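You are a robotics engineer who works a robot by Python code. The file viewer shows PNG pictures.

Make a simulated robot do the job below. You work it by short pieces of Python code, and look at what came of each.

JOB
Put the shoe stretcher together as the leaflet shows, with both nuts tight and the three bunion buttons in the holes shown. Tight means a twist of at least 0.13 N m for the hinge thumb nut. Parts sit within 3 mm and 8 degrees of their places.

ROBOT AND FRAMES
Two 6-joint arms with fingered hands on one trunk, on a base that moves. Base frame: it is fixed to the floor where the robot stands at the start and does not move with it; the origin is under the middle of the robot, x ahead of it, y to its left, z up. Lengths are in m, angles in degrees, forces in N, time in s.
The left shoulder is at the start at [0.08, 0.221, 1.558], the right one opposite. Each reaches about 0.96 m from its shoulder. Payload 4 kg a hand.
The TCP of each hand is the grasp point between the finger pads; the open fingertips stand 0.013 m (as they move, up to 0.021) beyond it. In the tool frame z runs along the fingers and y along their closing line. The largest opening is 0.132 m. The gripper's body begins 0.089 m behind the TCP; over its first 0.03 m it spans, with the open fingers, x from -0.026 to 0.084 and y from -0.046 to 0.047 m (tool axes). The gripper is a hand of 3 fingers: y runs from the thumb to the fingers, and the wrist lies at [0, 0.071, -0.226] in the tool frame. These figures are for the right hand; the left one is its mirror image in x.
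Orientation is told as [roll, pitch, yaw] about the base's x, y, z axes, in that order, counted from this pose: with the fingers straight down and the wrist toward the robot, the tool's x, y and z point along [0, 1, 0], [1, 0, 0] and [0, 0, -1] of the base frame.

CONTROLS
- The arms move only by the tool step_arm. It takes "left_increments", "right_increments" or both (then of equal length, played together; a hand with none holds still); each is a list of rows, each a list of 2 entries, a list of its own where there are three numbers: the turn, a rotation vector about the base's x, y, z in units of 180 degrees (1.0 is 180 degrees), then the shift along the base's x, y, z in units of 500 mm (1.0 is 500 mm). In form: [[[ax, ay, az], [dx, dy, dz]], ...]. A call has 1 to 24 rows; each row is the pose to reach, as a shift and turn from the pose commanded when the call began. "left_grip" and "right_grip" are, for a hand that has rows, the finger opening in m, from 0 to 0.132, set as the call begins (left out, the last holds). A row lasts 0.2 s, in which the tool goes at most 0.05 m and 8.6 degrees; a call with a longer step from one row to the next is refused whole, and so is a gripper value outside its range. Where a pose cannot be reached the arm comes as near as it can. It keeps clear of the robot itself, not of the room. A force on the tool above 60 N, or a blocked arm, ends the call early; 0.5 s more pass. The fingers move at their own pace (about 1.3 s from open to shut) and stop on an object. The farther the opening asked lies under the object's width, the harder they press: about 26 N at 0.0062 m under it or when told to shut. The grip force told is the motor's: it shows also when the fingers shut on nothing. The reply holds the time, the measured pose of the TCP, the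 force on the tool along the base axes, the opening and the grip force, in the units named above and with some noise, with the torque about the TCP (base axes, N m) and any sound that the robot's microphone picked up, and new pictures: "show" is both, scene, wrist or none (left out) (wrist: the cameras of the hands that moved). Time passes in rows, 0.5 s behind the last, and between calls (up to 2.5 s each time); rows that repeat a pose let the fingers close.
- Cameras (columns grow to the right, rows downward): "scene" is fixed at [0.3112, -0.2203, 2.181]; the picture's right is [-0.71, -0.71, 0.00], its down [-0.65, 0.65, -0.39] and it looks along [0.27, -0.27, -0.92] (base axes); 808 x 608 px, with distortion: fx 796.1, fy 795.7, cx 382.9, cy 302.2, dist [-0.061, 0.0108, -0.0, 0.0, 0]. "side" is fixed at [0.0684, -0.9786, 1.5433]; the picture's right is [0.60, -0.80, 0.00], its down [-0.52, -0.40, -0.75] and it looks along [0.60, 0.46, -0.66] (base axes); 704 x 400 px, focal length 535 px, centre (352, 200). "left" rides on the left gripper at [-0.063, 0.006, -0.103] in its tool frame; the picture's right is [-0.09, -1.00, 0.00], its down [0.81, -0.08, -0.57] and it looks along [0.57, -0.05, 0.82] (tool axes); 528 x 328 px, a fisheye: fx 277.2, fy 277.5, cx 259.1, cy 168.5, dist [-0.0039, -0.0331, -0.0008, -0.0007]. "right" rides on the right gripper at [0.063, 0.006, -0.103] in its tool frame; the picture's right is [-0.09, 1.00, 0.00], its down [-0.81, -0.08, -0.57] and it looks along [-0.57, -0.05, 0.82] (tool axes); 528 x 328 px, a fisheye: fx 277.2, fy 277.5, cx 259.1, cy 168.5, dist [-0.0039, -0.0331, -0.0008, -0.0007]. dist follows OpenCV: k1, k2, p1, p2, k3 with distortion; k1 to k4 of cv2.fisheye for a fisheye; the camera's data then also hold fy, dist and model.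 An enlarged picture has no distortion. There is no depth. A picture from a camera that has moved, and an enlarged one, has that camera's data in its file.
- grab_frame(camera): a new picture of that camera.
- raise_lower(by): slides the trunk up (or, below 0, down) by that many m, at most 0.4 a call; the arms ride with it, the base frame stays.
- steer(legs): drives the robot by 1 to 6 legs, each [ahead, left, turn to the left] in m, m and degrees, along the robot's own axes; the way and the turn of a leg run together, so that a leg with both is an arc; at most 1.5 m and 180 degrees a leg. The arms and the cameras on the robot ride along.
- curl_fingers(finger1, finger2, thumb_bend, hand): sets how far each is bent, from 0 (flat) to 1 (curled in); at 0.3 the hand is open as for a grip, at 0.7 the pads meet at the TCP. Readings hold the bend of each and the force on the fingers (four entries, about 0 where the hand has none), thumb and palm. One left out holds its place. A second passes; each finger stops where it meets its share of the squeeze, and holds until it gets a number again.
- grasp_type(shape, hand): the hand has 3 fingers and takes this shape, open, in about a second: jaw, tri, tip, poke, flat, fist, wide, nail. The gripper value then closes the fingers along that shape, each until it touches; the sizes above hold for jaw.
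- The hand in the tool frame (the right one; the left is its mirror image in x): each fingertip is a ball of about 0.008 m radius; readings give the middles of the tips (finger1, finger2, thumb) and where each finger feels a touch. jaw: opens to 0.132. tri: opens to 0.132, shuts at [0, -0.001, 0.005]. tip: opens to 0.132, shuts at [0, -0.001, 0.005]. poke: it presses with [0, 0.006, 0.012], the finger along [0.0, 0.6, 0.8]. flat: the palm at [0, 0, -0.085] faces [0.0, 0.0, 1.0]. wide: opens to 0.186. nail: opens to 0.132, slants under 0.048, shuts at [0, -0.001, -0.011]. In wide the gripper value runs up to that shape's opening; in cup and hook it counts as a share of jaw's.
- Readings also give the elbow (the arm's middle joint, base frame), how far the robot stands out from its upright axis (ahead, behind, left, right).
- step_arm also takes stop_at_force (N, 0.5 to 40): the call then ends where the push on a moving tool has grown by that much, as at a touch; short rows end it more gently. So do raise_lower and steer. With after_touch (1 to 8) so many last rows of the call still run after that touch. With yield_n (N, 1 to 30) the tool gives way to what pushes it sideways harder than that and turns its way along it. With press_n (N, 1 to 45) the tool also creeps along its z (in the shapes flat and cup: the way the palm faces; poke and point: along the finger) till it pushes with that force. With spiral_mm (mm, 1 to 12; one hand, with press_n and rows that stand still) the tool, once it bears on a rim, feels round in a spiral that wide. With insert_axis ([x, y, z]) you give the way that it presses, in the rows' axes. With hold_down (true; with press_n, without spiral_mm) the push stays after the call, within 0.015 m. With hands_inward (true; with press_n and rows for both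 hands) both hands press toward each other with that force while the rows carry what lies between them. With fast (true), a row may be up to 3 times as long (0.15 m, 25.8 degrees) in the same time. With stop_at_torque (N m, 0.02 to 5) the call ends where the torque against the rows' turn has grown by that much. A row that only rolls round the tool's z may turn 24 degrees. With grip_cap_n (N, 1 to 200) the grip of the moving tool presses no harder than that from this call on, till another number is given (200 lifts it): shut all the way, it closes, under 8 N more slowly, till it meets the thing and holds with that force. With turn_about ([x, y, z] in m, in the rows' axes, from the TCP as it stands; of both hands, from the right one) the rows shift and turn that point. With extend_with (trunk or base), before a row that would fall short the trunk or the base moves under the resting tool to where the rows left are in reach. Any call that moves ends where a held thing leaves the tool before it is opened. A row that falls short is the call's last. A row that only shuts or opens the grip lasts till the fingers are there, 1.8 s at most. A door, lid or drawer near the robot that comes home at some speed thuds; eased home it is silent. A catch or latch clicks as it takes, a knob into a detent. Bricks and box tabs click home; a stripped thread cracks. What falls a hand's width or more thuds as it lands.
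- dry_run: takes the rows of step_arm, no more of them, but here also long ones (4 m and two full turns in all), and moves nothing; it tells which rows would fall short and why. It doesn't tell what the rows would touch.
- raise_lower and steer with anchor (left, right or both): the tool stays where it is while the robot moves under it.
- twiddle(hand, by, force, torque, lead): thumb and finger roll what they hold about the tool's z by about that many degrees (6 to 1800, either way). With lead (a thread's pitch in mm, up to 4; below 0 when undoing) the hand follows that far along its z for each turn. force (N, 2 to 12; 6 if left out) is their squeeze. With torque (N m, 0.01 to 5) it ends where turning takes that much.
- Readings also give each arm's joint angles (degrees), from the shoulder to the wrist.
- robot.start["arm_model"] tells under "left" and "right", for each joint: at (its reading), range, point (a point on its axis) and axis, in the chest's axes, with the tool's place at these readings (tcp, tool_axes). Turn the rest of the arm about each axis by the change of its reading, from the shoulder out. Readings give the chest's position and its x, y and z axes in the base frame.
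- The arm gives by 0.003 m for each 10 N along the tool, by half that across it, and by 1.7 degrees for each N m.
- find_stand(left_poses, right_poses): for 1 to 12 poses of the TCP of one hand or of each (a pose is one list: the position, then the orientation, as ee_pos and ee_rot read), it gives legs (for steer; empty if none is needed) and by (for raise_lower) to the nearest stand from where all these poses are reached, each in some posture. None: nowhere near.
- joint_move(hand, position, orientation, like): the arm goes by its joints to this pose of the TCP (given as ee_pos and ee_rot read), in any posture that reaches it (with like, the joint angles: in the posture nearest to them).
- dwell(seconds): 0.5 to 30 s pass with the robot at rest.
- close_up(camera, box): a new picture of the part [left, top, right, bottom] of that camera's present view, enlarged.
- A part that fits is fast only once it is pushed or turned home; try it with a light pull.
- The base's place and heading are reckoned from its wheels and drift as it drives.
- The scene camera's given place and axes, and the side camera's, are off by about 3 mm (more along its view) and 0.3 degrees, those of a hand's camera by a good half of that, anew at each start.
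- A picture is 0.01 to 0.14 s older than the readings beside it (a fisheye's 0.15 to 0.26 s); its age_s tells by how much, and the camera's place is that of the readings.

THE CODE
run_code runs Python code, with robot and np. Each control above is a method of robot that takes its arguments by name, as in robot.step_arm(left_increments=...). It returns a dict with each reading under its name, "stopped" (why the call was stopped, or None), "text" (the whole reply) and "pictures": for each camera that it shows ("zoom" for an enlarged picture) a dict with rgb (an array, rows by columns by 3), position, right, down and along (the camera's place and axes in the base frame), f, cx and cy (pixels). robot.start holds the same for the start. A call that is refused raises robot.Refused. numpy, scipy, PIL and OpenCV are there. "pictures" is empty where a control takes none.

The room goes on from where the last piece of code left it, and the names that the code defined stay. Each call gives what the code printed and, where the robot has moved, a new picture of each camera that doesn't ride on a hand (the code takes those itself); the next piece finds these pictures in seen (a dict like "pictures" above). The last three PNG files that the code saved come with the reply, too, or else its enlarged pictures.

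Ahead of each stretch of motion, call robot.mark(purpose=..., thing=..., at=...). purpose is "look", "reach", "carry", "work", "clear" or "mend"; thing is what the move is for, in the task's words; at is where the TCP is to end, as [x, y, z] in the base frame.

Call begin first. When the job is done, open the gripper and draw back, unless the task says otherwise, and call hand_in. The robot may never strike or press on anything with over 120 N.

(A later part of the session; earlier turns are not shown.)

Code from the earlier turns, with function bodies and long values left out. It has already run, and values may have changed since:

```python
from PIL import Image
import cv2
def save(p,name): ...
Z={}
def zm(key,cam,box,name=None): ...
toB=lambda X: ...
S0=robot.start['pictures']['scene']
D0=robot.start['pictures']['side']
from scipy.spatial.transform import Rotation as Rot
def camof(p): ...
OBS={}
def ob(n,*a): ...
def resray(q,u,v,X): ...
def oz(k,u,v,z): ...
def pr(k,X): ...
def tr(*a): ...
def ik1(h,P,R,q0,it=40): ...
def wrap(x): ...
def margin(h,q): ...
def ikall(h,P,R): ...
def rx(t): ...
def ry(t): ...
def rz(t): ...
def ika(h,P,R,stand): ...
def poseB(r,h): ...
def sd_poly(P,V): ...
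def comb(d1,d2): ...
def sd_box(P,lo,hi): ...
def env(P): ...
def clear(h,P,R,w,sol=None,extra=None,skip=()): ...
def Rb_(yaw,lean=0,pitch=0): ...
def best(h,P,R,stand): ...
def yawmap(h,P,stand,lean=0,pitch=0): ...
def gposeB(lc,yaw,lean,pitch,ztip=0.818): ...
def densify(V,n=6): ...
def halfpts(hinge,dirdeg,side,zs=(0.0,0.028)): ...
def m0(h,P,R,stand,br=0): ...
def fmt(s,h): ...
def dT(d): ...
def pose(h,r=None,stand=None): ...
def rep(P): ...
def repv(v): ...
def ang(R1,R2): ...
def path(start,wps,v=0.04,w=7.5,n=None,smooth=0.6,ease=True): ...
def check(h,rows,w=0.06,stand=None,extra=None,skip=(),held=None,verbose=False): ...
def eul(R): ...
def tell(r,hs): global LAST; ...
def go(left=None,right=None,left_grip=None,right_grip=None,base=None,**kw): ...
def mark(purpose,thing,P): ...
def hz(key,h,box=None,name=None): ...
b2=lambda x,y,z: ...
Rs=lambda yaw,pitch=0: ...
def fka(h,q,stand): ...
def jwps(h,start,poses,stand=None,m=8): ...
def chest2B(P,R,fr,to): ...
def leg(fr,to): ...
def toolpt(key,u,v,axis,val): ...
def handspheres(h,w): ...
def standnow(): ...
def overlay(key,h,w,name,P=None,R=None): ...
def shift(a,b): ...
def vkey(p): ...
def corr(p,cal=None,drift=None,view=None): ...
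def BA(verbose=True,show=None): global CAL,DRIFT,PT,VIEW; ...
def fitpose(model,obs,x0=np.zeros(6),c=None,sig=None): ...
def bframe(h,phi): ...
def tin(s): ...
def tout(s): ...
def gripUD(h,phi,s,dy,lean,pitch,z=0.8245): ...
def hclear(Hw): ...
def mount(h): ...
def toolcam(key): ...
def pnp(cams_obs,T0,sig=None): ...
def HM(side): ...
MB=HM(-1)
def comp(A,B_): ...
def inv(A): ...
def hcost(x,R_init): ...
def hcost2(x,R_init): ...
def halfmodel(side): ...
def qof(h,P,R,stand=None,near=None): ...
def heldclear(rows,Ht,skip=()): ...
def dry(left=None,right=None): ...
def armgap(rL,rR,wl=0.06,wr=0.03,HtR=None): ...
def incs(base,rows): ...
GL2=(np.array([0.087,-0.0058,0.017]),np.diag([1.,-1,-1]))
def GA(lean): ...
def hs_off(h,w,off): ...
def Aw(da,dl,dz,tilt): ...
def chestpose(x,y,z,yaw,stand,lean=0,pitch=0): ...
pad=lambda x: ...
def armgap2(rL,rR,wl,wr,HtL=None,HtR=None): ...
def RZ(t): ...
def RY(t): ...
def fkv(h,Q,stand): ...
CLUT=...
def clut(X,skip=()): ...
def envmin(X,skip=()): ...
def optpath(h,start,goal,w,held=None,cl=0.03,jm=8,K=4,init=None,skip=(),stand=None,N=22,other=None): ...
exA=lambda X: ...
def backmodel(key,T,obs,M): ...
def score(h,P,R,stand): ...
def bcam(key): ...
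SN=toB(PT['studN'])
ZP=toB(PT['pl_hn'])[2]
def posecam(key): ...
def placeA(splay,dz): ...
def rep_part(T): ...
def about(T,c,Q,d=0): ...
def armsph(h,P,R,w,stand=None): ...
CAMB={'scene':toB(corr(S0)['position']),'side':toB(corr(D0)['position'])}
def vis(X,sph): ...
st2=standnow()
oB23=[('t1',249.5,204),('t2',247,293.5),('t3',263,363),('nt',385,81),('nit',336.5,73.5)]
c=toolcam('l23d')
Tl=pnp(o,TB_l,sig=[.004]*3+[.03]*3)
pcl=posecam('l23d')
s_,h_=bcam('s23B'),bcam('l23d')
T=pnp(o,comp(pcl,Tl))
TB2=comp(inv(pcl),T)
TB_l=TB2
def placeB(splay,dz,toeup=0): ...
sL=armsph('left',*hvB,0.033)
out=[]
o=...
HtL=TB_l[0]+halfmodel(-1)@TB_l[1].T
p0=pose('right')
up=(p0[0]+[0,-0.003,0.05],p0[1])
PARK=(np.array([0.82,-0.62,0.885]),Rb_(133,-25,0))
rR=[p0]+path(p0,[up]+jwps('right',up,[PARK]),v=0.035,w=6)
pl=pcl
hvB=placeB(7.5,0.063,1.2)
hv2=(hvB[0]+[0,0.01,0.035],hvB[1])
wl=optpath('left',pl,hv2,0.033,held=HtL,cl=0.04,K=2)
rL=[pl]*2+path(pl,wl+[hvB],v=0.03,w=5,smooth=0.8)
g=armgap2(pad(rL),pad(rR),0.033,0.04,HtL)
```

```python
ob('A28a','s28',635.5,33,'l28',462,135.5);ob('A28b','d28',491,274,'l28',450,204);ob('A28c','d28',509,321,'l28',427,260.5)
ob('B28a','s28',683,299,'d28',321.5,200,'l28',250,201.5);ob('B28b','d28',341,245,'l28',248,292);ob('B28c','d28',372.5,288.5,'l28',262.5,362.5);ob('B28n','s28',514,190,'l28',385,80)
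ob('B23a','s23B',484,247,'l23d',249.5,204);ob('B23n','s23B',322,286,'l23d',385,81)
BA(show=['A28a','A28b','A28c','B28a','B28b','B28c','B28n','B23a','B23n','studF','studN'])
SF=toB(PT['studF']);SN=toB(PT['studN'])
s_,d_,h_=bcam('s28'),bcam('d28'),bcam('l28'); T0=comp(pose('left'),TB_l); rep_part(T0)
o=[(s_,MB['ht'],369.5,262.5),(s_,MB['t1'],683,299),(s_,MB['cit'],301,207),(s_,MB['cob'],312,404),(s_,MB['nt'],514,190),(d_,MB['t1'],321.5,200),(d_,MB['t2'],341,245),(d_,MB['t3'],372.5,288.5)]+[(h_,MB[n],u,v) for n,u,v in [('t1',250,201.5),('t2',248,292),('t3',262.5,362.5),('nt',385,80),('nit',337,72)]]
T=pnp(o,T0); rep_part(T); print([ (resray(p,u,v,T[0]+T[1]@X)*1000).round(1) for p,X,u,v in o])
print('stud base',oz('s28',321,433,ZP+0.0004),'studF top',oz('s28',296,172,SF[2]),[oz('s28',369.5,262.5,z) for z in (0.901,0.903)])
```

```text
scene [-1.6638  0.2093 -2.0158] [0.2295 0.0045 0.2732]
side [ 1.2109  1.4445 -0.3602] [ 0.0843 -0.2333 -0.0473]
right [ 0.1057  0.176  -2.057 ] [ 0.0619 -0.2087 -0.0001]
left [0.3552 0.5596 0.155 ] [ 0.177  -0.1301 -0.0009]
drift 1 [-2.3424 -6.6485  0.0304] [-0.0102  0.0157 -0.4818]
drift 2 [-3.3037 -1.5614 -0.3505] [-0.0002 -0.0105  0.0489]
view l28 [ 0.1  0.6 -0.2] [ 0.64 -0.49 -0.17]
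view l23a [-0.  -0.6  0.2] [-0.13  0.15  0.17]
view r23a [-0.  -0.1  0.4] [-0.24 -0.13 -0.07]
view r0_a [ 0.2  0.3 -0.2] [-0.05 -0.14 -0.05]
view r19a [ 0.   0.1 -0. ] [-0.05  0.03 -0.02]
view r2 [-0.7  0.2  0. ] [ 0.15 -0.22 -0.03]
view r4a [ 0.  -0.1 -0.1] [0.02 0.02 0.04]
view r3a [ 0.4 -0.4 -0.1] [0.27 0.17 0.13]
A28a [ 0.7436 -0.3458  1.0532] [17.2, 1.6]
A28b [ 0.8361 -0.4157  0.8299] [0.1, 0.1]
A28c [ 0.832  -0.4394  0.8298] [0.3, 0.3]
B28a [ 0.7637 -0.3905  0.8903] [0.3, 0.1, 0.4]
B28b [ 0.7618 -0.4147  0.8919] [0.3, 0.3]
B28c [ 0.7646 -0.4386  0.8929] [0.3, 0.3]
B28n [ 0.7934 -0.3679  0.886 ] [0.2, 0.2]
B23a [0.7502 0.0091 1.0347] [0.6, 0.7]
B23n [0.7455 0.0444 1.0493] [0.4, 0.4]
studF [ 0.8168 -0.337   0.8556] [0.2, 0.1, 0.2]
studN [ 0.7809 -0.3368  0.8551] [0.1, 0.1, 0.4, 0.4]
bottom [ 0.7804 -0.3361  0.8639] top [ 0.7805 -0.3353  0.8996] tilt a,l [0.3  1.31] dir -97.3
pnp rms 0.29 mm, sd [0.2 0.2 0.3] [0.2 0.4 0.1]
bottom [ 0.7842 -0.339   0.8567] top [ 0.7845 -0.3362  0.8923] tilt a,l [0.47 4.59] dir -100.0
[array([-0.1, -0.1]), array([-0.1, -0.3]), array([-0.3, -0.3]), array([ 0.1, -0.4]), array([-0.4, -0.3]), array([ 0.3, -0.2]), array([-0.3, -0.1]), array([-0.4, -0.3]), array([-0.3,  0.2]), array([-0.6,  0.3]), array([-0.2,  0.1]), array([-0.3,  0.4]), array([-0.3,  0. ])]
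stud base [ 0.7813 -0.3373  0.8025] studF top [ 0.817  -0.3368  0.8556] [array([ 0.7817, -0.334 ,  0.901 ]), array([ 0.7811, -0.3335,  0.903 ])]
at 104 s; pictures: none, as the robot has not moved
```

```python
del OBS['A28a']; ob('A28b','s28',635.5,33); ob('A28c','s28',754.5,21)
BA(show=['A28b','A28c','B28a','B28b','B28c','B28n','B23a','B23n','studF','studN','pl_hn'])
SF=toB(PT['studF']);SN=toB(PT['studN'])
s_,d_,h_=bcam('s28'),bcam('d28'),bcam('l28'); T0=comp(pose('left'),TB_l); rep_part(T0)
of=[(s_,MB['ht'],369.5,262.5),(s_,MB['t1'],683,299),(s_,MB['cit'],301,207),(s_,MB['cob'],312,404),(s_,MB['nt'],514,190),(d_,MB['t1'],321.5,200),(d_,MB['t2'],341,245),(d_,MB['t3'],372.5,288.5)]
oh=[(h_,MB[n],u,v) for n,u,v in [('t1',250,201.5),('t2',248,292),('t3',262.5,362.5),('nt',385,80),('nit',337,72)]]
for o in (of,of+oh):
    T=pnp(o,T0); rep_part(T); print([ (resray(p,u,v,T[0]+T[1]@X)*1000).round(1) for p,X,u,v in o])
print(tr('s28',683,299,'d28',321.5,200))
```

```text
scene [-0.2523 -0.3965 -2.9813] [ 0.2088 -0.0477  0.2682]
side [ 0.5366  0.6199 -0.8047] [ 0.0436 -0.1956 -0.0604]
right [-0.0336  0.1739 -2.4271] [ 0.0644 -0.2157 -0.0158]
left [-1.0659 -0.5129  0.7402] [-0.0263  0.07    0.0575]
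drift 1 [-2.0691 -6.3695 -0.0286] [-0.0124  0.0185 -0.4751]
drift 2 [-3.2261 -0.8496 -0.3141] [ 0.001  -0.0161 -0.0019]
view l28 [-0.1  0.  -0. ] [ 0.01  0.02 -0.01]
view l23a [ 0.  -0.1  0.1] [-0.05  0.07  0.09]
view r23a [-0.1 -0.1  0.2] [-0.19 -0.13 -0.1 ]
view r0_a [ 0.2  0.3 -0.2] [-0.06 -0.15 -0.06]
view r19a [ 0.   0.2 -0. ] [-0.06  0.02 -0.02]
view r2 [-0.6  0.2  0.1] [ 0.13 -0.21 -0.02]
view r4a [ 0.  -0.1 -0.1] [0.03 0.02 0.04]
view r3a [ 0.5 -0.4 -0.1] [0.26 0.18 0.13]
A28b [ 0.8361 -0.4159  0.8305] [0.1, 0.1, 0.1]
A28c [ 0.8323 -0.4395  0.8303] [0.2, 0.2, 0.4]
B28a [ 0.7636 -0.3904  0.8904] [0.2, 0.0, 0.2]
B28b [ 0.7616 -0.4143  0.8915] [0.1, 0.1]
B28c [ 0.7645 -0.4382  0.8926] [0.1, 0.1]
B28n [ 0.7914 -0.3668  0.8918] [0.0, 0.0]
B23a [0.7507 0.0089 1.0323] [0.4, 0.4]
B23n [0.7461 0.0446 1.0465] [0.1, 0.1]
studF [ 0.8168 -0.3371  0.8558] [0.1, 0.1, 0.1]
studN [ 0.7808 -0.3369  0.8554] [0.1, 0.1, 0.5, 0.4]
pl_hn [ 0.7695 -0.3089  0.8019] [0.1, 0.4, 0.3]
bottom [ 0.7803 -0.3354  0.8639] top [ 0.7805 -0.3345  0.8996] tilt a,l [0.3  1.31] dir -97.3
pnp rms 0.14 mm, sd [0.2 0.2 0.4] [0.3 0.4 0.1]
bottom [ 0.784  -0.3385  0.8577] top [ 0.784  -0.336   0.8933] tilt a,l [0.08 4.01] dir -99.9
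[array([0.1, 0. ]), array([ 0.2, -0. ]), array([-0.2, -0.1]), array([0.1, 0.2]), array([-0.2, -0.1]), array([0.3, 0. ]), array([-0.2,  0. ]), array([-0.2, -0.1])]
pnp rms 0.16 mm, sd [0.2 0.2 0.3] [0.2 0.4 0.1]
bottom [ 0.784  -0.3385  0.8578] top [ 0.7839 -0.336   0.8934] tilt a,l [-0.19  3.97] dir -99.8
[array([0.2, 0. ]), array([ 0.2, -0. ]), array([-0.1, -0.1]), array([0.1, 0.2]), array([-0.1, -0.1]), array([0.3, 0. ]), array([-0.1,  0. ]), array([-0.2, -0.2]), array([0.3, 0.2]), array([-0.1,  0.2]), array([-0., -0.]), array([ 0. , -0.1]), array([-0. , -0.4])]
(array([ 0.7635, -0.3905,  0.8906]), [0.02, 0.02])
at 104 s; pictures: none, as the robot has not moved
```

```python
import inspect
print(list(Z.keys())[-30:])
print(T)
print(pose('left'))
print(MB)
print(CLUT)
```

```text
['r20a', 'r21a', 'r22a', 'r23', 'l23', 'r23a', 'r23b', 'r23c', 'l23a', 'l23b', 'l23c', 'l23d', 's23', 'd23', 's23B', 'r24c', 's24', 'd24', 'r25c', 's25', 'd25', 'r26c', 's26', 'd26', 'r27c', 's27', 'd27', 'l28', 's28', 'd28']
(array([ 0.784 , -0.3385,  0.8578]), array([[-0.1701,  0.9854, -0.0033],
       [-0.9831, -0.1694,  0.0694],
       [ 0.0678,  0.0151,  0.9976]]))
(array([ 0.7624, -0.4196,  0.8833]), array([[-0.1477, -0.9886, -0.0296],
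       [-0.989 ,  0.1478,  0.0011],
       [ 0.0033,  0.0295, -0.9996]]))
{'hb': array([0., 0., 0.]), 'b1': array([ 0.0569, -0.011 ,  0.    ]), 'b2': array([ 0.0805, -0.0088,  0.    ]), 'b3': array([ 0.1037, -0.0017,  0.    ]), 'cib': array([-0.0108,  0.0126,  0.    ]), 'cob': array([-0.0108, -0.0148,  0.    ]), 'nb': array([0.0289, 0.0126, 0.    ]), 'nib': array([0.0286, 0.0034, 0.    ]), 'ht': array([0.    , 0.    , 0.0357]), 't1': array([ 0.0569, -0.011 ,  0.0288]), 't2': array([ 0.0805, -0.0088,  0.0286]), 't3': array([ 0.1037, -0.0017,  0.028 ]), 'cit': array([-0.0108,  0.0126,  0.0352]), 'nt': array([0.0289, 0.0126, 0.0324]), 'nit': array([0.0286, 0.0034, 0.032 ])}
{'tray': ([0.742, 0.003, 0.79], [0.868, 0.19, 0.825]), 'matL': ([0.738, 0.215, 0.79], [1.046, 0.6, 0.822]), 'matR': ([0.868, -0.053, 0.79], [1.035, 0.034, 0.82]), 'heel': ([0.765, -0.252, 0.79], [0.833, -0.185, 0.858]), 'rod': ([0.775, -0.38, 0.79], [0.823, -0.135, 0.833]), 'studs': ([0.777, -0.341, 0.79], [0.822, -0.33, 0.856]), 'rack': ([0.895, -0.469, 0.79], [0.924, -0.349, 0.837]), 'wedge': ([0.911, -0.117, 0.79], [0.959, -0.089, 0.838]), 'link': ([0.91, -0.302, 0.79], [0.985, -0.266, 0.818]), 'handle': ([0.9, -0.226, 0.79], [0.97, -0.145, 0.817]), 'ring': ([0.763, -0.062, 0.79], [0.801, -0.024, 0.813]), 'half': ([0.8, -0.476, 0.79], [0.856, -0.325, 0.838])}
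at 104 s; pictures: none, as the robot has not moved
```

```python
zm('s29','scene',[465,315,535,380],'a.png'); zm('d29','side',[335,270,435,385],'b.png'); zm('s29w','scene',[420,270,640,440],'c.png')
```

```text
at 104 s; pictures: a.png, b.png, c.png
```

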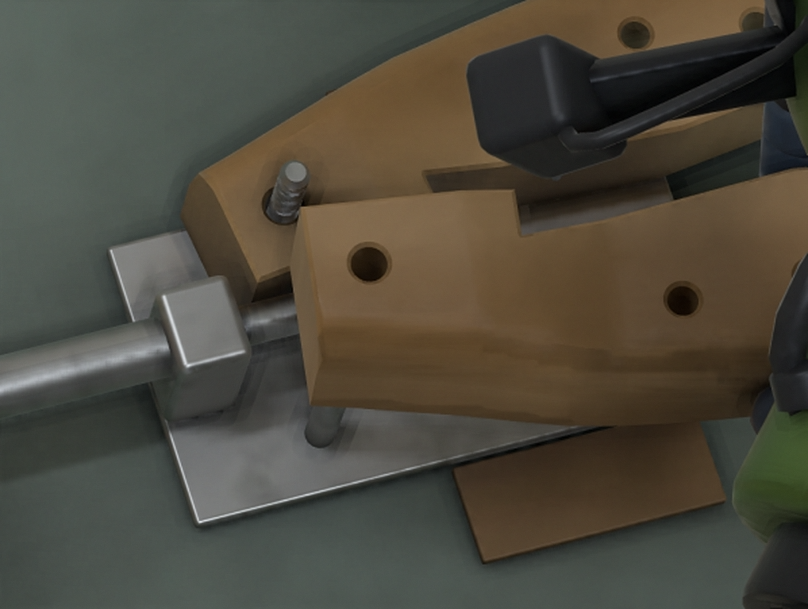

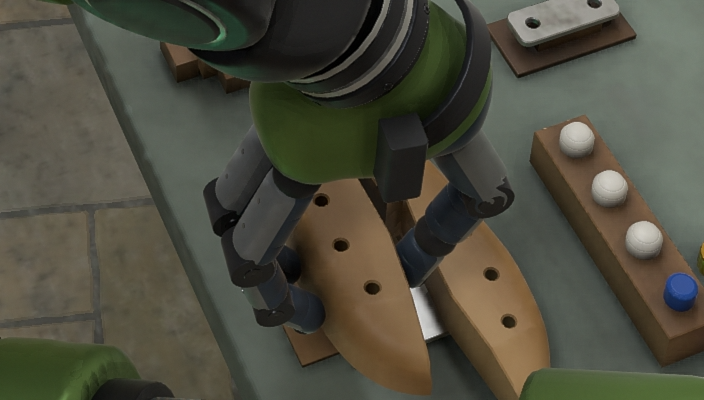

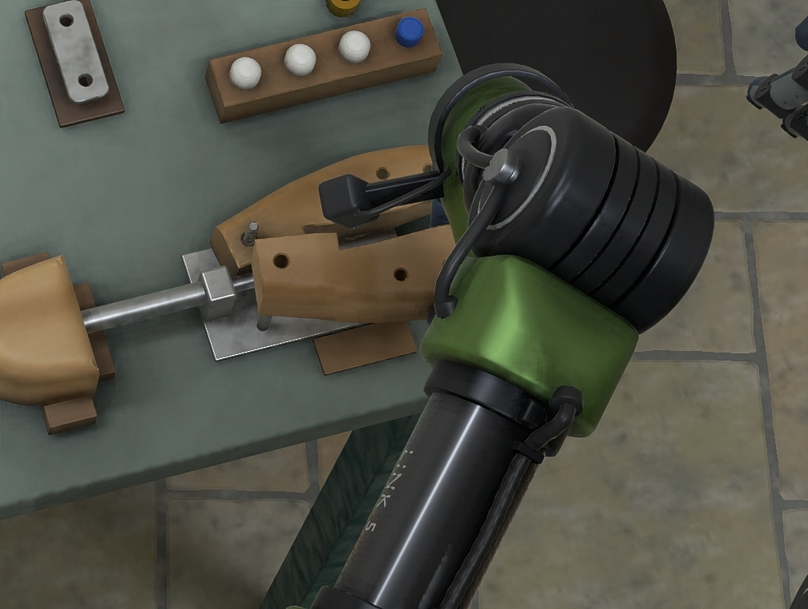

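```python
for k in ['s29','d29']:
    print(k,{n:np.round(pr(k,T[0]+T[1]@MB[n]),1).tolist() for n in ['ht','t1','t2','t3','cit','nt','nit']})
print('SN top',pr('s29',[SN[0],SN[1],0.8556]),'SN base',pr('s29',[SN[0],SN[1],ZP]),'SF top',pr('s29',[SF[0],SF[1],0.8556]))
print(SN,SF,ZP)
print(posecam('l28'))
```

```text
s29 {'ht': [[369.3, 263.7]], 't1': [[683.0, 300.1]], 't2': [[808.9, 276.0]], 't3': [[927.9, 227.9]], 'cit': [[301.4, 206.5]], 'nt': [[514.3, 189.3]], 'nit': [[519.8, 236.9]]}
d29 {'ht': [[313.5, 86.1]], 't1': [[321.4, 200.7]], 't2': [[340.9, 244.6]], 't3': [[372.9, 288.1]], 'cit': [[335.0, 64.2]], 'nt': [[358.3, 134.7]], 'nit': [[337.5, 138.7]]}
SN top [[353.3292 345.5539]] SN base [[318.6195 436.2699]] SF top [[296.6153 173.2786]]
[ 0.7808 -0.3369  0.8554] [ 0.8168 -0.3371  0.8558] 0.8020825873932077
(array([ 0.7634, -0.4207,  0.8832]), array([[-0.1496, -0.9883, -0.0289],
       [-0.9887,  0.1497, -0.    ],
       [ 0.0043,  0.0285, -0.9996]]))
at 104 s; pictures: none, as the robot has not moved
```

```python
S0=pose('left'); TB_l=comp(inv(S0),T)
G=placeB(8.0,0.0572,1.3)
print(G[0],eul(G[1]),G[0]-S0[0])
rows=path(S0,[G],n=3,ease=False)
check('left',rows,0.03)
mark('carry','toe half',placeB(8,0.001,0.5)[0])
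go(left=rows,grip_cap_n=16)
zm('s30','scene',[465,315,535,380],'a.png'); zm('d30','side',[335,270,435,385],'b.png')
Tp=comp(G,TB_l)
for k in ['s30','d30']:
    print(k,{n:np.round(pr(k,Tp[0]+Tp[1]@MB[n]),1).tolist() for n in ['ht','t1','t2','t3','cit','nt','nit']})
```

```text
[ 0.762  -0.4198  0.8812] yaw 173.4 lean -2.7 pitch 2.2 [-0.0005 -0.0002 -0.0022]
left 3 rows; margin 30, min elbow 83, max dq 1, clearance (0.0677, 'table', 28, 2) end q [ -65.   16.   83.  -25.  -71. -141.]
left t=105.4 [ 0.7638 -0.4207  0.8802] yaw 173.1 lean -2.7 pitch 2.2 F [-0.5  0.6  0.8] M [-0.02 -0.01  0.  ] w 0.0334 g 15.8 ff [7.5, 7.4, 0.0, 0.0, 15.0, 0.0] q [-65.5, 15.9, 0.0, 83.3, -25.0, -70.7, -140.9]
  > left joints allow a turn about the tool's z of: [20.0, -90.0]
Traceback (most recent call last):
  File "code103", line 11, in <module>
    print(k,{n:np.round(pr(k,Tp[0]+Tp[1]@MB[n]),1).tolist() for n in ['ht','t1','t2','t3','cit','nt','nit']})
                        ~~^^^^^^^^^^^^^^^^^^^^^
  File "code16", line 3, in pr
    def pr(k,X): return proj(corr(Z[k]),frB(np.atleast_2d(X)))
                             ~~~~^^^^^^
  File "code39", line 5, in corr
    cam=camof(p); c=(cal or CAL)[cam]
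  File "code15", line 5, in camof
    if np.linalg.norm(pos-np.array(S0['position']))<1e-3: return 'scene'
                                   ~~^^^^^^^^^^^^
TypeError: tuple indices must be integers or slices, not str
at 105 s; pictures: scene, side, a.png, b.png
```

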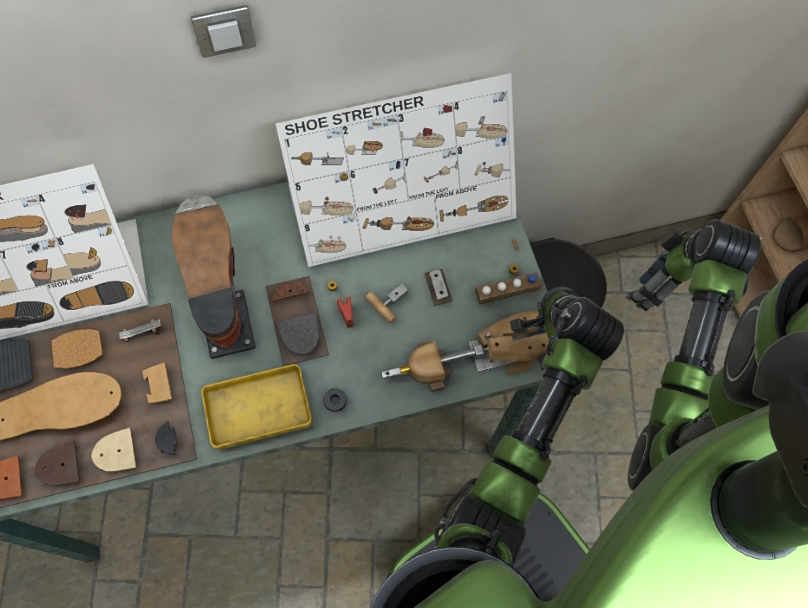

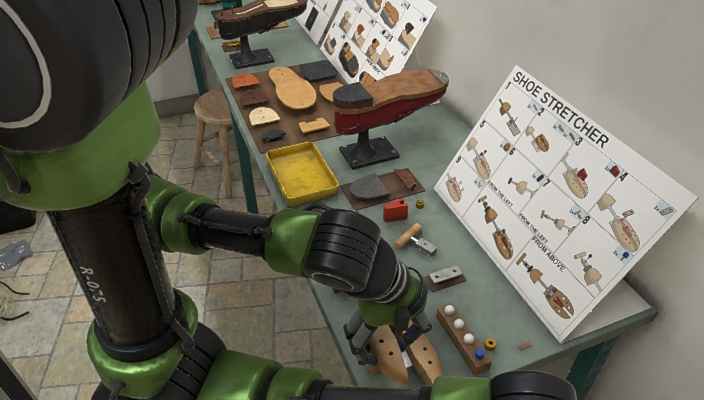

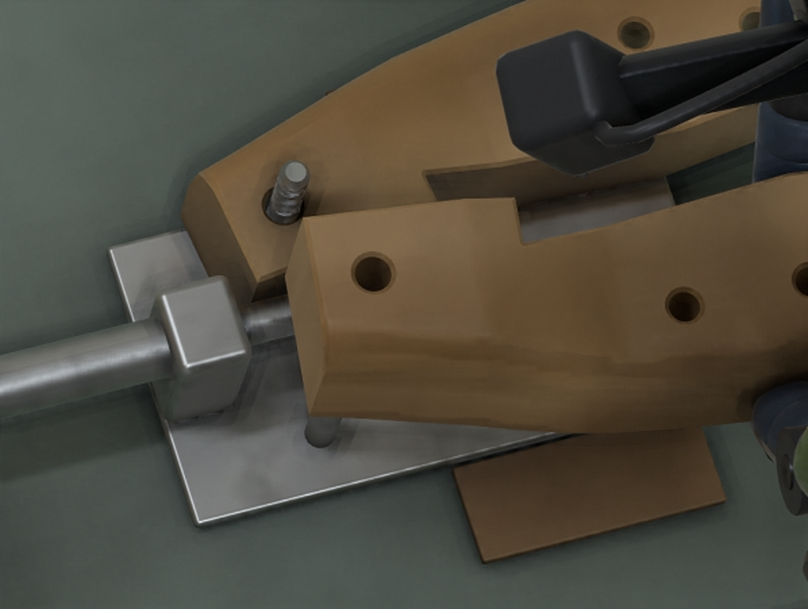

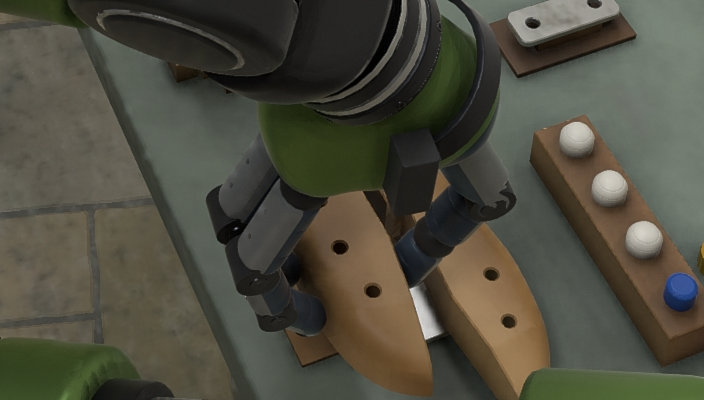

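```python
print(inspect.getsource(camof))
S0=robot.start['pictures']['scene']
for k in ['s30','d30']:
    print(k,{n:np.round(pr(k,Tp[0]+Tp[1]@MB[n]),1).tolist() for n in ['ht','t1','t2','t3','cit','nt','nit','cib','cob']})
# list short global names used by helpers, to avoid clashes
import types,dis
used=set()
for nme,f in list(globals().items()):
    if isinstance(f,types.FunctionType):
        def rec(c):
            for i in dis.get_instructions(c):
                if i.opname=='LOAD_GLOBAL': used.add(i.argval)
            for k in c.co_consts:
                if isinstance(k,types.CodeType): rec(k)
        rec(f.__code__)
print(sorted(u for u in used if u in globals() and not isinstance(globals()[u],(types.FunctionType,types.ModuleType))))
```

```text
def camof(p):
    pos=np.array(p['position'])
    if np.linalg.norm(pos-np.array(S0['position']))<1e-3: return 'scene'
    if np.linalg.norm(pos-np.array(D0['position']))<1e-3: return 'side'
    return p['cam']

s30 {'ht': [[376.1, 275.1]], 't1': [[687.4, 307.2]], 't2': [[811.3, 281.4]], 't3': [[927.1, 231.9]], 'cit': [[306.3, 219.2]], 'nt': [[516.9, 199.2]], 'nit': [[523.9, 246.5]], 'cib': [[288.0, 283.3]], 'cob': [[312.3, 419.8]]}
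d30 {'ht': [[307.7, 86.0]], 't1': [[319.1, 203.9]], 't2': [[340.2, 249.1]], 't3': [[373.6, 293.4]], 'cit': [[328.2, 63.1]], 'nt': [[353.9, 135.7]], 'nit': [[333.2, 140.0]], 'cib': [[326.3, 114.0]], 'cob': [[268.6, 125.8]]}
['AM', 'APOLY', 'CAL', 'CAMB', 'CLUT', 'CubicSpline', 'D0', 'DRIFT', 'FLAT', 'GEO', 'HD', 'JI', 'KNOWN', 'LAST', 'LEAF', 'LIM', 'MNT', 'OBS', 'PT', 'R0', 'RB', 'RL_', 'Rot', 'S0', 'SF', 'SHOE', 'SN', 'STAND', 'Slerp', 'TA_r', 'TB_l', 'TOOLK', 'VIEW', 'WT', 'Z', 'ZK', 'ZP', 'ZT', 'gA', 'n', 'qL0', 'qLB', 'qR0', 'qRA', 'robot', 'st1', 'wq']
at 105 s; pictures: none, as the robot has not moved
```

```python
from scipy.ndimage import map_coordinates, gaussian_filter
def efit(key,u,v,r0,r1,sign=1,ch=None,show=False):
    im=Z[key]['rgb'].astype(float); g=im.sum(2) if ch is None else im@np.array(ch,float); g=gaussian_filter(g,1.0)
    c=np.array([u,v],float)
    for it in range(3):
        th=np.linspace(0,2*np.pi,72,endpoint=False); rr=np.arange(r0,r1,0.25); pts=[]
        for t in th:
            x=c[0]+rr*np.cos(t); y=c[1]+rr*np.sin(t); p=map_coordinates(g,[y,x],order=1,mode='nearest'); d=np.gradient(p)*sign if sign else np.abs(np.gradient(p))
            i=d.argmax(); pts.append((x[i],y[i]))
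        pts=np.array(pts,np.float32); keep=np.ones(len(pts),bool)
        for j in range(4):
            e=cv2.fitEllipse(pts[keep]); (cx,cy),(A_,B_),an=e; a_=np.radians(an); q=(pts-[cx,cy])@np.array([[np.cos(a_),-np.sin(a_)],[np.sin(a_),np.cos(a_)]])
            res=np.abs(np.hypot(q[:,0]/(A_/2),q[:,1]/(B_/2))-1)*(A_+B_)/4; keep=res<max(0.6,np.percentile(res,70))
        c=np.array([cx,cy])
    return round(cx,1),round(cy,1),round(A_,1),round(B_,1),round(float(np.median(res)),2)
print(efit('s30',373,272,17,26),efit('s30',685,304,15,24),efit('d30',340,247,5,12),efit('d30',373,290,5,12))
print(efit('s29',369,263,17,26),efit('s29',683,300,15,24),efit('d29',340,244,5,12),efit('d29',373,288,5,12))
def crops(items,name,r=40,s=4):
    ims=[]
    for key,u,v in items:
        im=Z[key]['rgb']; M=np.array([[s,0,(r-u)*s],[0,s,(r-v)*s]],float); c=cv2.warpAffine(im,M,(2*r*s,2*r*s),flags=cv2.INTER_CUBIC)
        c=np.clip((c/255.)**0.7*280,0,255).astype(np.uint8).copy()
        cv2.drawMarker(c,(r*s,r*s),(255,0,0),cv2.MARKER_CROSS,14,1); ims.append(c)
    w=min(len(ims),4)
    while len(ims)%w: ims.append(np.zeros_like(ims[0]))
    Image.fromarray(np.vstack([np.hstack(ims[i:i+w]) for i in range(0,len(ims),w)])).save(name)
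crops([('s30',373.5,272.5),('s30',685,304.5),('s30',304,217),('s30',515,197.5),('s30',521.5,244.5),('s30',309,416),('s30',286,281),('s30',296.6,173.3)],'a.png',r=32)
```

```text
(372.0, 270.6, 39.7, 42.6, 0.51) (682.8, 303.7, 34.7, 36.2, 0.34) (339.7, 246.5, 14.3, 16.0, 0.17) (372.6, 291.3, 12.1, 15.1, 0.15)
(368.6, 263.9, 34.4, 36.4, 0.16) (681.0, 297.8, 32.0, 36.3, 0.37) (340.7, 244.0, 14.1, 15.6, 0.25) (371.8, 288.3, 11.6, 15.2, 0.19)
at 105 s; pictures: a.png
```

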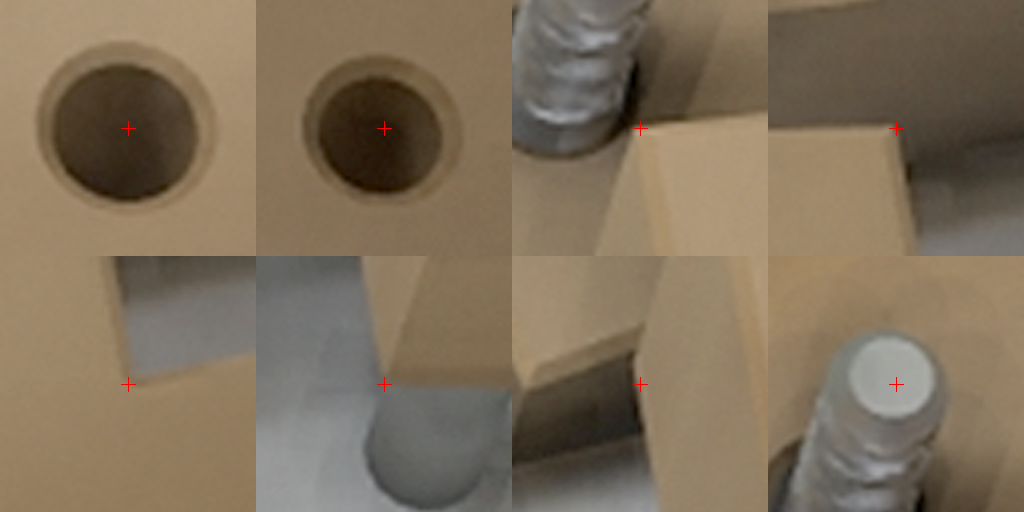

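```python
cs,cd=bcam('s30'),bcam('d30')
obs=[(cs,MB['ht'],373,272),(cs,MB['t1'],684.5,304.7),(cs,MB['cit'],303.5,217),(cs,MB['nt'],514.5,197.5),(cs,MB['nit'],522,244.5),(cs,MB['cob'],309.5,416.5),(cd,MB['t2'],339.7,246.5),(cd,MB['t3'],372.8,290.8)]
T=pnp(obs,Tp,sig=[.003]*3+[.02]*3); rep_part(T)
print('SF seen',oz('s30',295.5,171.6,0.8558),'SN base',oz('s30',321,432,ZP))
print(pr('s30',[SN[0],SN[1],ZP]))
crops([('s30',318.6,436.3),('s29',318.6,436.3)],'a.png',r=40,s=5)
```

```text
pnp rms 0.07 mm, sd [0.2 0.3 0.5] [0.3 0.4 0.1]
bottom [ 0.7813 -0.3366  0.8599] top [ 0.7814 -0.3356  0.8956] tilt a,l [0.08 1.56] dir -98.3
SF seen [ 0.8171 -0.337   0.8558] SN base [ 0.7816 -0.3377  0.8021]
[[318.6195 436.2699]]
at 105 s; pictures: a.png
```

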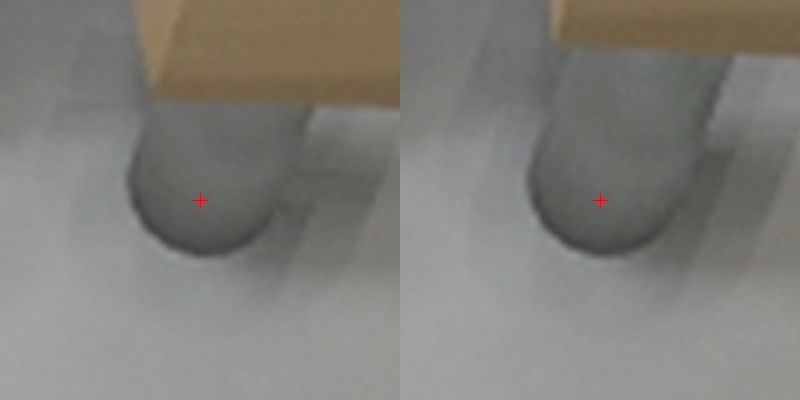

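```python
Pn=pose('left'); TB_l=comp(inv(Pn),T)
SNv=np.array([0.7812,-0.3369,0.8554])
rows=[]
for i,dz in enumerate(np.linspace(0.0578,-0.001,16)[1:]):
    f=min(1,max(0,(0.0535-dz)/0.035))
    Tt=(np.array([SNv[0],SNv[1],ZP+dz]),rz(-98.2)@ry(-(1.5-0.9*f)))
    rows.append(comp(Tt,inv(TB_l)))
check('left',rows,0.03)
r=go(left=rows,stop_at_force=4)
rep_part(comp(pose('left'),TB_l))
zm('s31','scene',[465,315,535,380],'a.png'); zm('d31','side',[335,270,435,385],'b.png')
```

```text
left 15 rows; margin 31, min elbow 71, max dq 1, clearance (0.0065, 'table', 28, 14) end q [ -65.   18.   71.  -28.  -62. -136.]
left t=108.0 [ 0.7632 -0.4209  0.8488] yaw 173.6 lean -3.6 pitch 2.2 F [-0.1 -0.3  1.6] M [ 0.03 -0.02  0.05] w 0.0344 g 16.4 ff [8.7, 7.8, 0.0, 0.0, 15.8, 0.0] q [-65.8, 16.6, 0.0, 76.9, -26.9, -66.5, -137.7]
STOPPED: stopped in row 11 (left hand): the force on the tool changed by as much as was asked; the commanded pose now lies on the row's line, as far along as the tool got
  > left joints allow a turn about the tool's z of: [20.0, -320.0]
  > stopped in row 11 (left hand): the force on the tool changed by as much as was asked; the commanded pose now lies on the row's line, as far along as the tool got
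bottom [ 0.78   -0.3363  0.8299] top [ 0.7801 -0.3358  0.8656] tilt a,l [0.07 0.65] dir -97.8
at 108 s; pictures: scene, side, a.png, b.png
```

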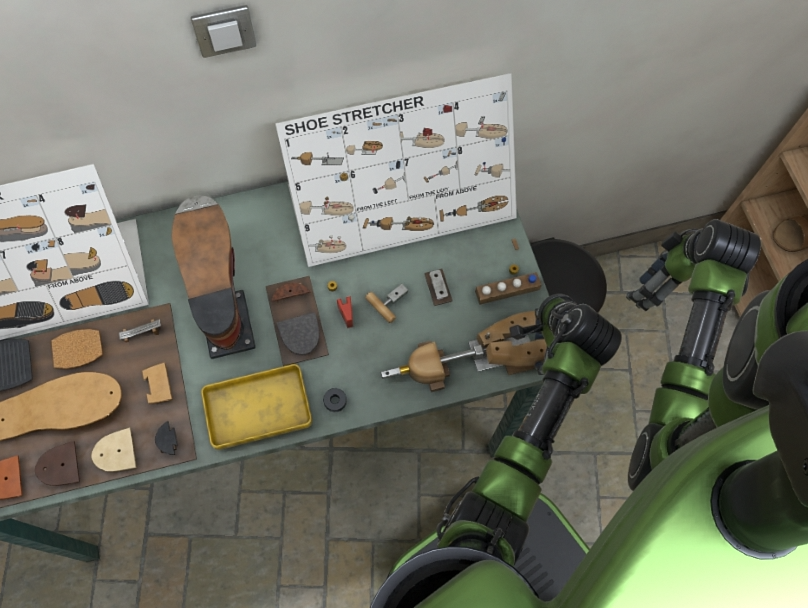

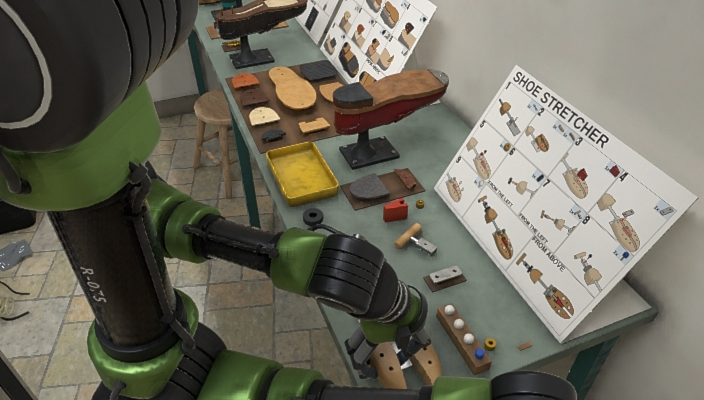

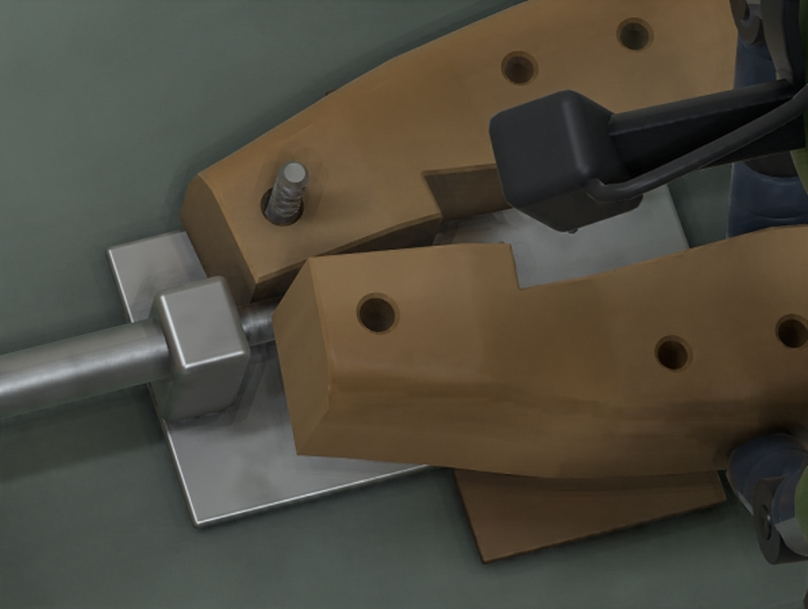

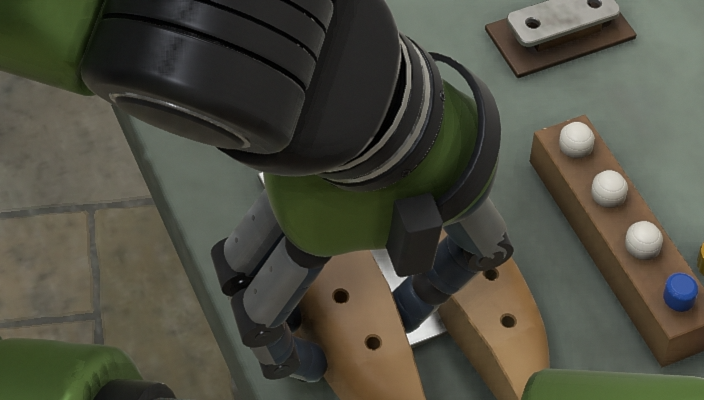

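```python
cs,cd=bcam('s31'),bcam('d31')
print(efit('d31',341,296,5,12),efit('d31',373,343,5,12))
obs=[(cs,MB['ht'],378.3,313),(cs,MB['t1'],673,353),(cs,MB['t2'],792.5,330.5),(cs,MB['cit'],309,258),(cs,MB['nt'],511,243),(cs,MB['nit'],519.5,289),(cs,MB['cob'],297,454.5),(cd,MB['t2'],341,296),(cd,MB['t3'],373.3,342.8)]
T=pnp(obs,comp(pose('left'),TB_l),sig=[.02]*3+[.2]*3); rep_part(T)
crops([('s31',378.3,313),('s31',673,353),('s31',792.5,330.5),('s31',309,258),('s31',511,243),('s31',519.5,289),('s31',297,454.5),('s31',272,313)],'a.png',r=32)
hz('l31','left',None,'b.png'); hz('r31','right',None,'c.png')
```

```text
(340.5, 295.4, 14.8, 16.2, 0.15) (372.4, 342.8, 12.8, 15.0, 0.2)
pnp rms 0.11 mm, sd [0.2 0.2 0.4] [0.3 0.4 0.1]
bottom [ 0.7813 -0.3365  0.8371] top [ 0.7805 -0.3394  0.8727] tilt a,l [-1.16 -4.6 ] dir -97.5
at 108 s; pictures: a.png, b.png, c.png
```

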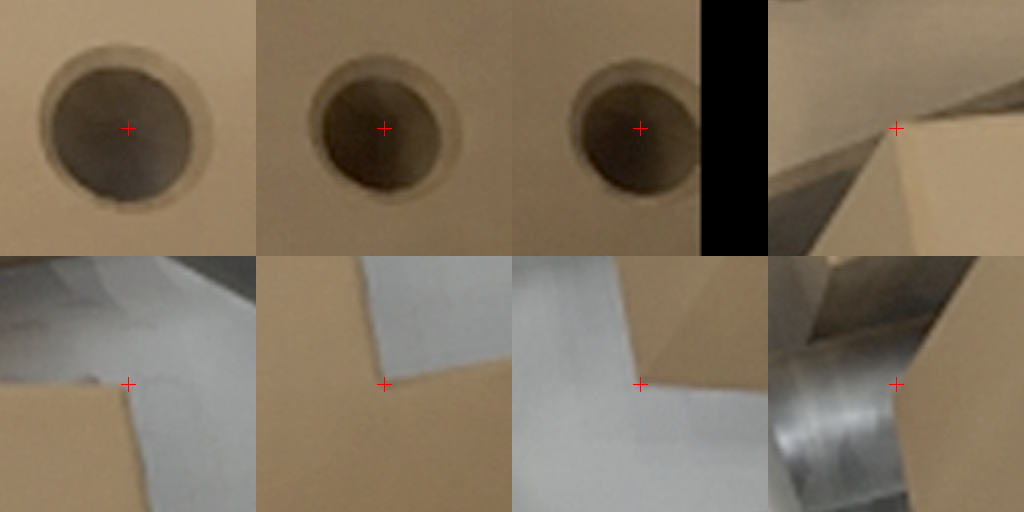

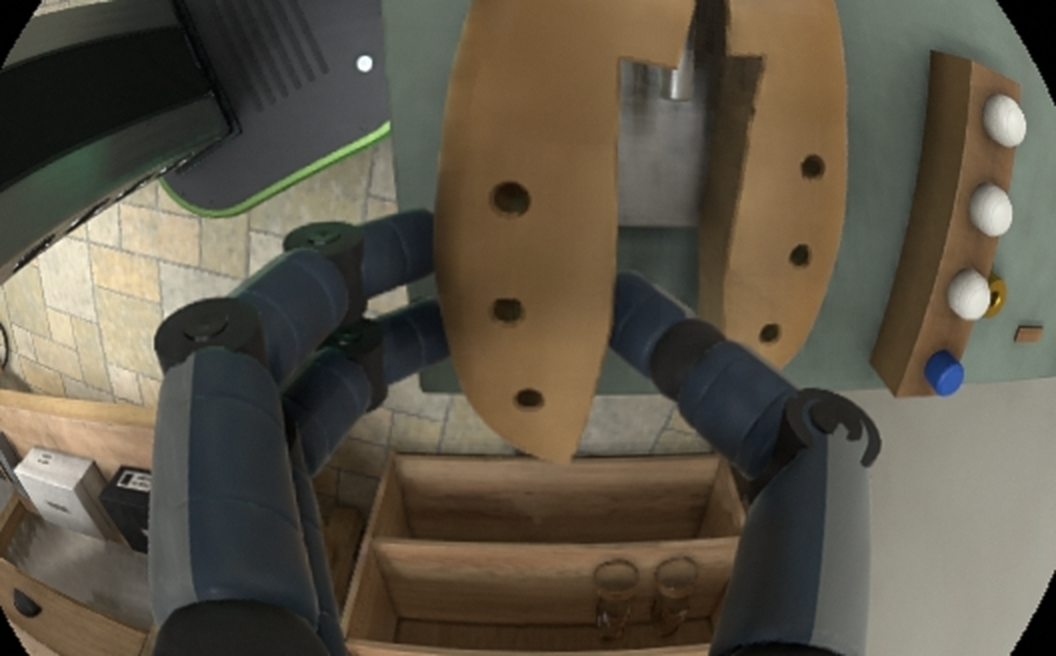

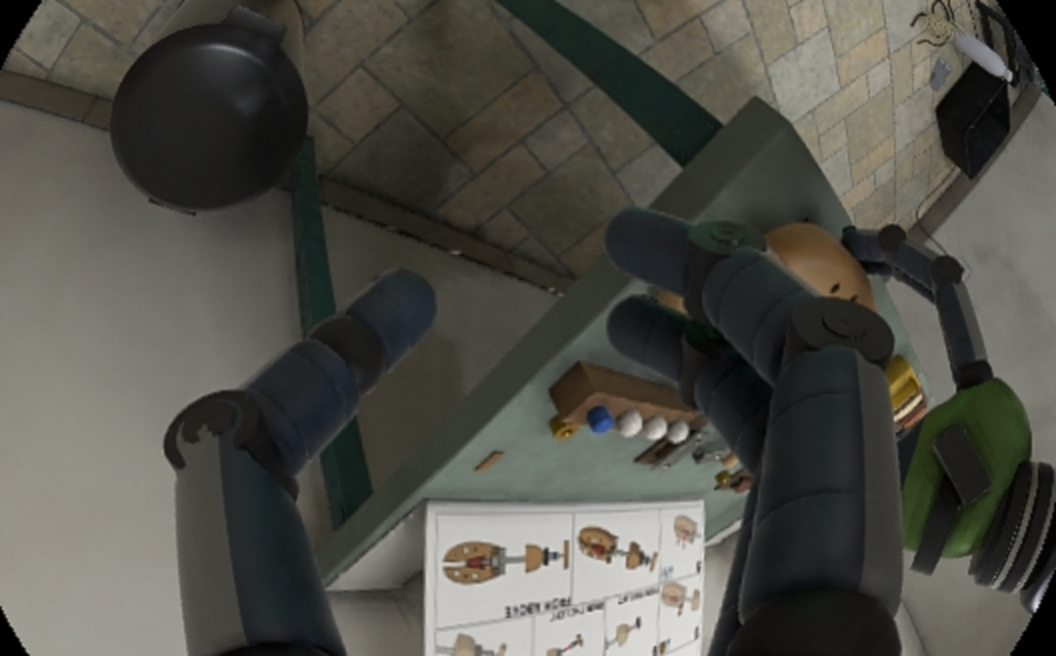

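```python
Pn=pose('left'); TB_l=comp(inv(Pn),T)
c=np.array([0.7811,-0.3372,0.846])
def TBat(dz,tu,sp):
    Rr=rz(-90-sp)@ry(-tu); h=0.5*(min(0.8554,ZP+dz+0.0357)-(ZP+dz))
    return (np.array([c[0],c[1],ZP+dz+h])-Rr@[0,0,h],Rr)
plan=[(0.0355,-1.5,7.2),(0.0348,0.8,6.8),(0.033,1.4,6.4)]+[(dz,1.4-0.8*(0.033-dz)/0.034,6.2) for dz in np.linspace(0.033,-0.001,10)[1:]]
rows=[comp(TBat(*p),inv(TB_l)) for p in plan]
for p,x in zip(plan,rows): print(np.round(p,4),x[0],eul(x[1]))
check('left',rows,0.03)
mark('mend','toe half',rows[-1][0])
r=go(left=rows,stop_at_force=4)
rep_part(comp(pose('left'),TB_l))
zm('s32','scene',[465,315,535,380],'a.png'); zm('d32','side',[335,270,435,385],'b.png')
```

```text
[ 0.0355 -1.5     7.2   ] [ 0.7638 -0.4207  0.8542] yaw 173.8 lean -0.4 pitch 3.2
[0.0348 0.8    6.8   ] [ 0.7644 -0.4204  0.8569] yaw 174.0 lean 1.9 pitch 3.4
[0.033 1.4   6.4  ] [ 0.765  -0.4204  0.856 ] yaw 174.4 lean 2.5 pitch 3.5
[0.0292 1.3111 6.2   ] [ 0.7653 -0.4205  0.8521] yaw 174.6 lean 2.4 pitch 3.5
[0.0254 1.2222 6.2   ] [ 0.7653 -0.4206  0.8482] yaw 174.6 lean 2.3 pitch 3.5
[0.0217 1.1333 6.2   ] [ 0.7653 -0.4206  0.8443] yaw 174.6 lean 2.2 pitch 3.5
[0.0179 1.0444 6.2   ] [ 0.7653 -0.4207  0.8404] yaw 174.6 lean 2.1 pitch 3.4
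[0.0141 0.9556 6.2   ] [ 0.7653 -0.4207  0.8365] yaw 174.6 lean 2.0 pitch 3.4
[0.0103 0.8667 6.2   ] [ 0.7653 -0.4207  0.8325] yaw 174.6 lean 2.0 pitch 3.4
[0.0066 0.7778 6.2   ] [ 0.7653 -0.4207  0.8286] yaw 174.6 lean 1.9 pitch 3.4
[0.0028 0.6889 6.2   ] [ 0.7653 -0.4207  0.8247] yaw 174.6 lean 1.8 pitch 3.4
[-0.001  0.6    6.2  ] [ 0.7653 -0.4207  0.8208] yaw 174.6 lean 1.7 pitch 3.4
left 12 rows; margin 33, min elbow 73, max dq 2, clearance (0.007, 'table', 28, 11) end q [ -63.   16.   73.  -23.  -60. -136.]
left t=110.9 [ 0.7636 -0.4213  0.8198] yaw 174.3 lean 1.8 pitch 3.5 F [-0.6  0.1  0.3] M [ 0.07 -0.02  0.04] w 0.034 g 15.7 ff [7.3, 7.4, 0.1, 0.1, 14.5, 0.0] q [-63.5, 15.4, 0.0, 74.2, -23.0, -59.9, -135.7]
  > left joints allow a turn about the tool's z of: [20.0, -120.0]
bottom [ 0.7799 -0.3381  0.8   ] top [ 0.78   -0.3377  0.8357] tilt a,l [0.14 0.68] dir -96.5
at 111 s; pictures: scene, side, a.png, b.png
```

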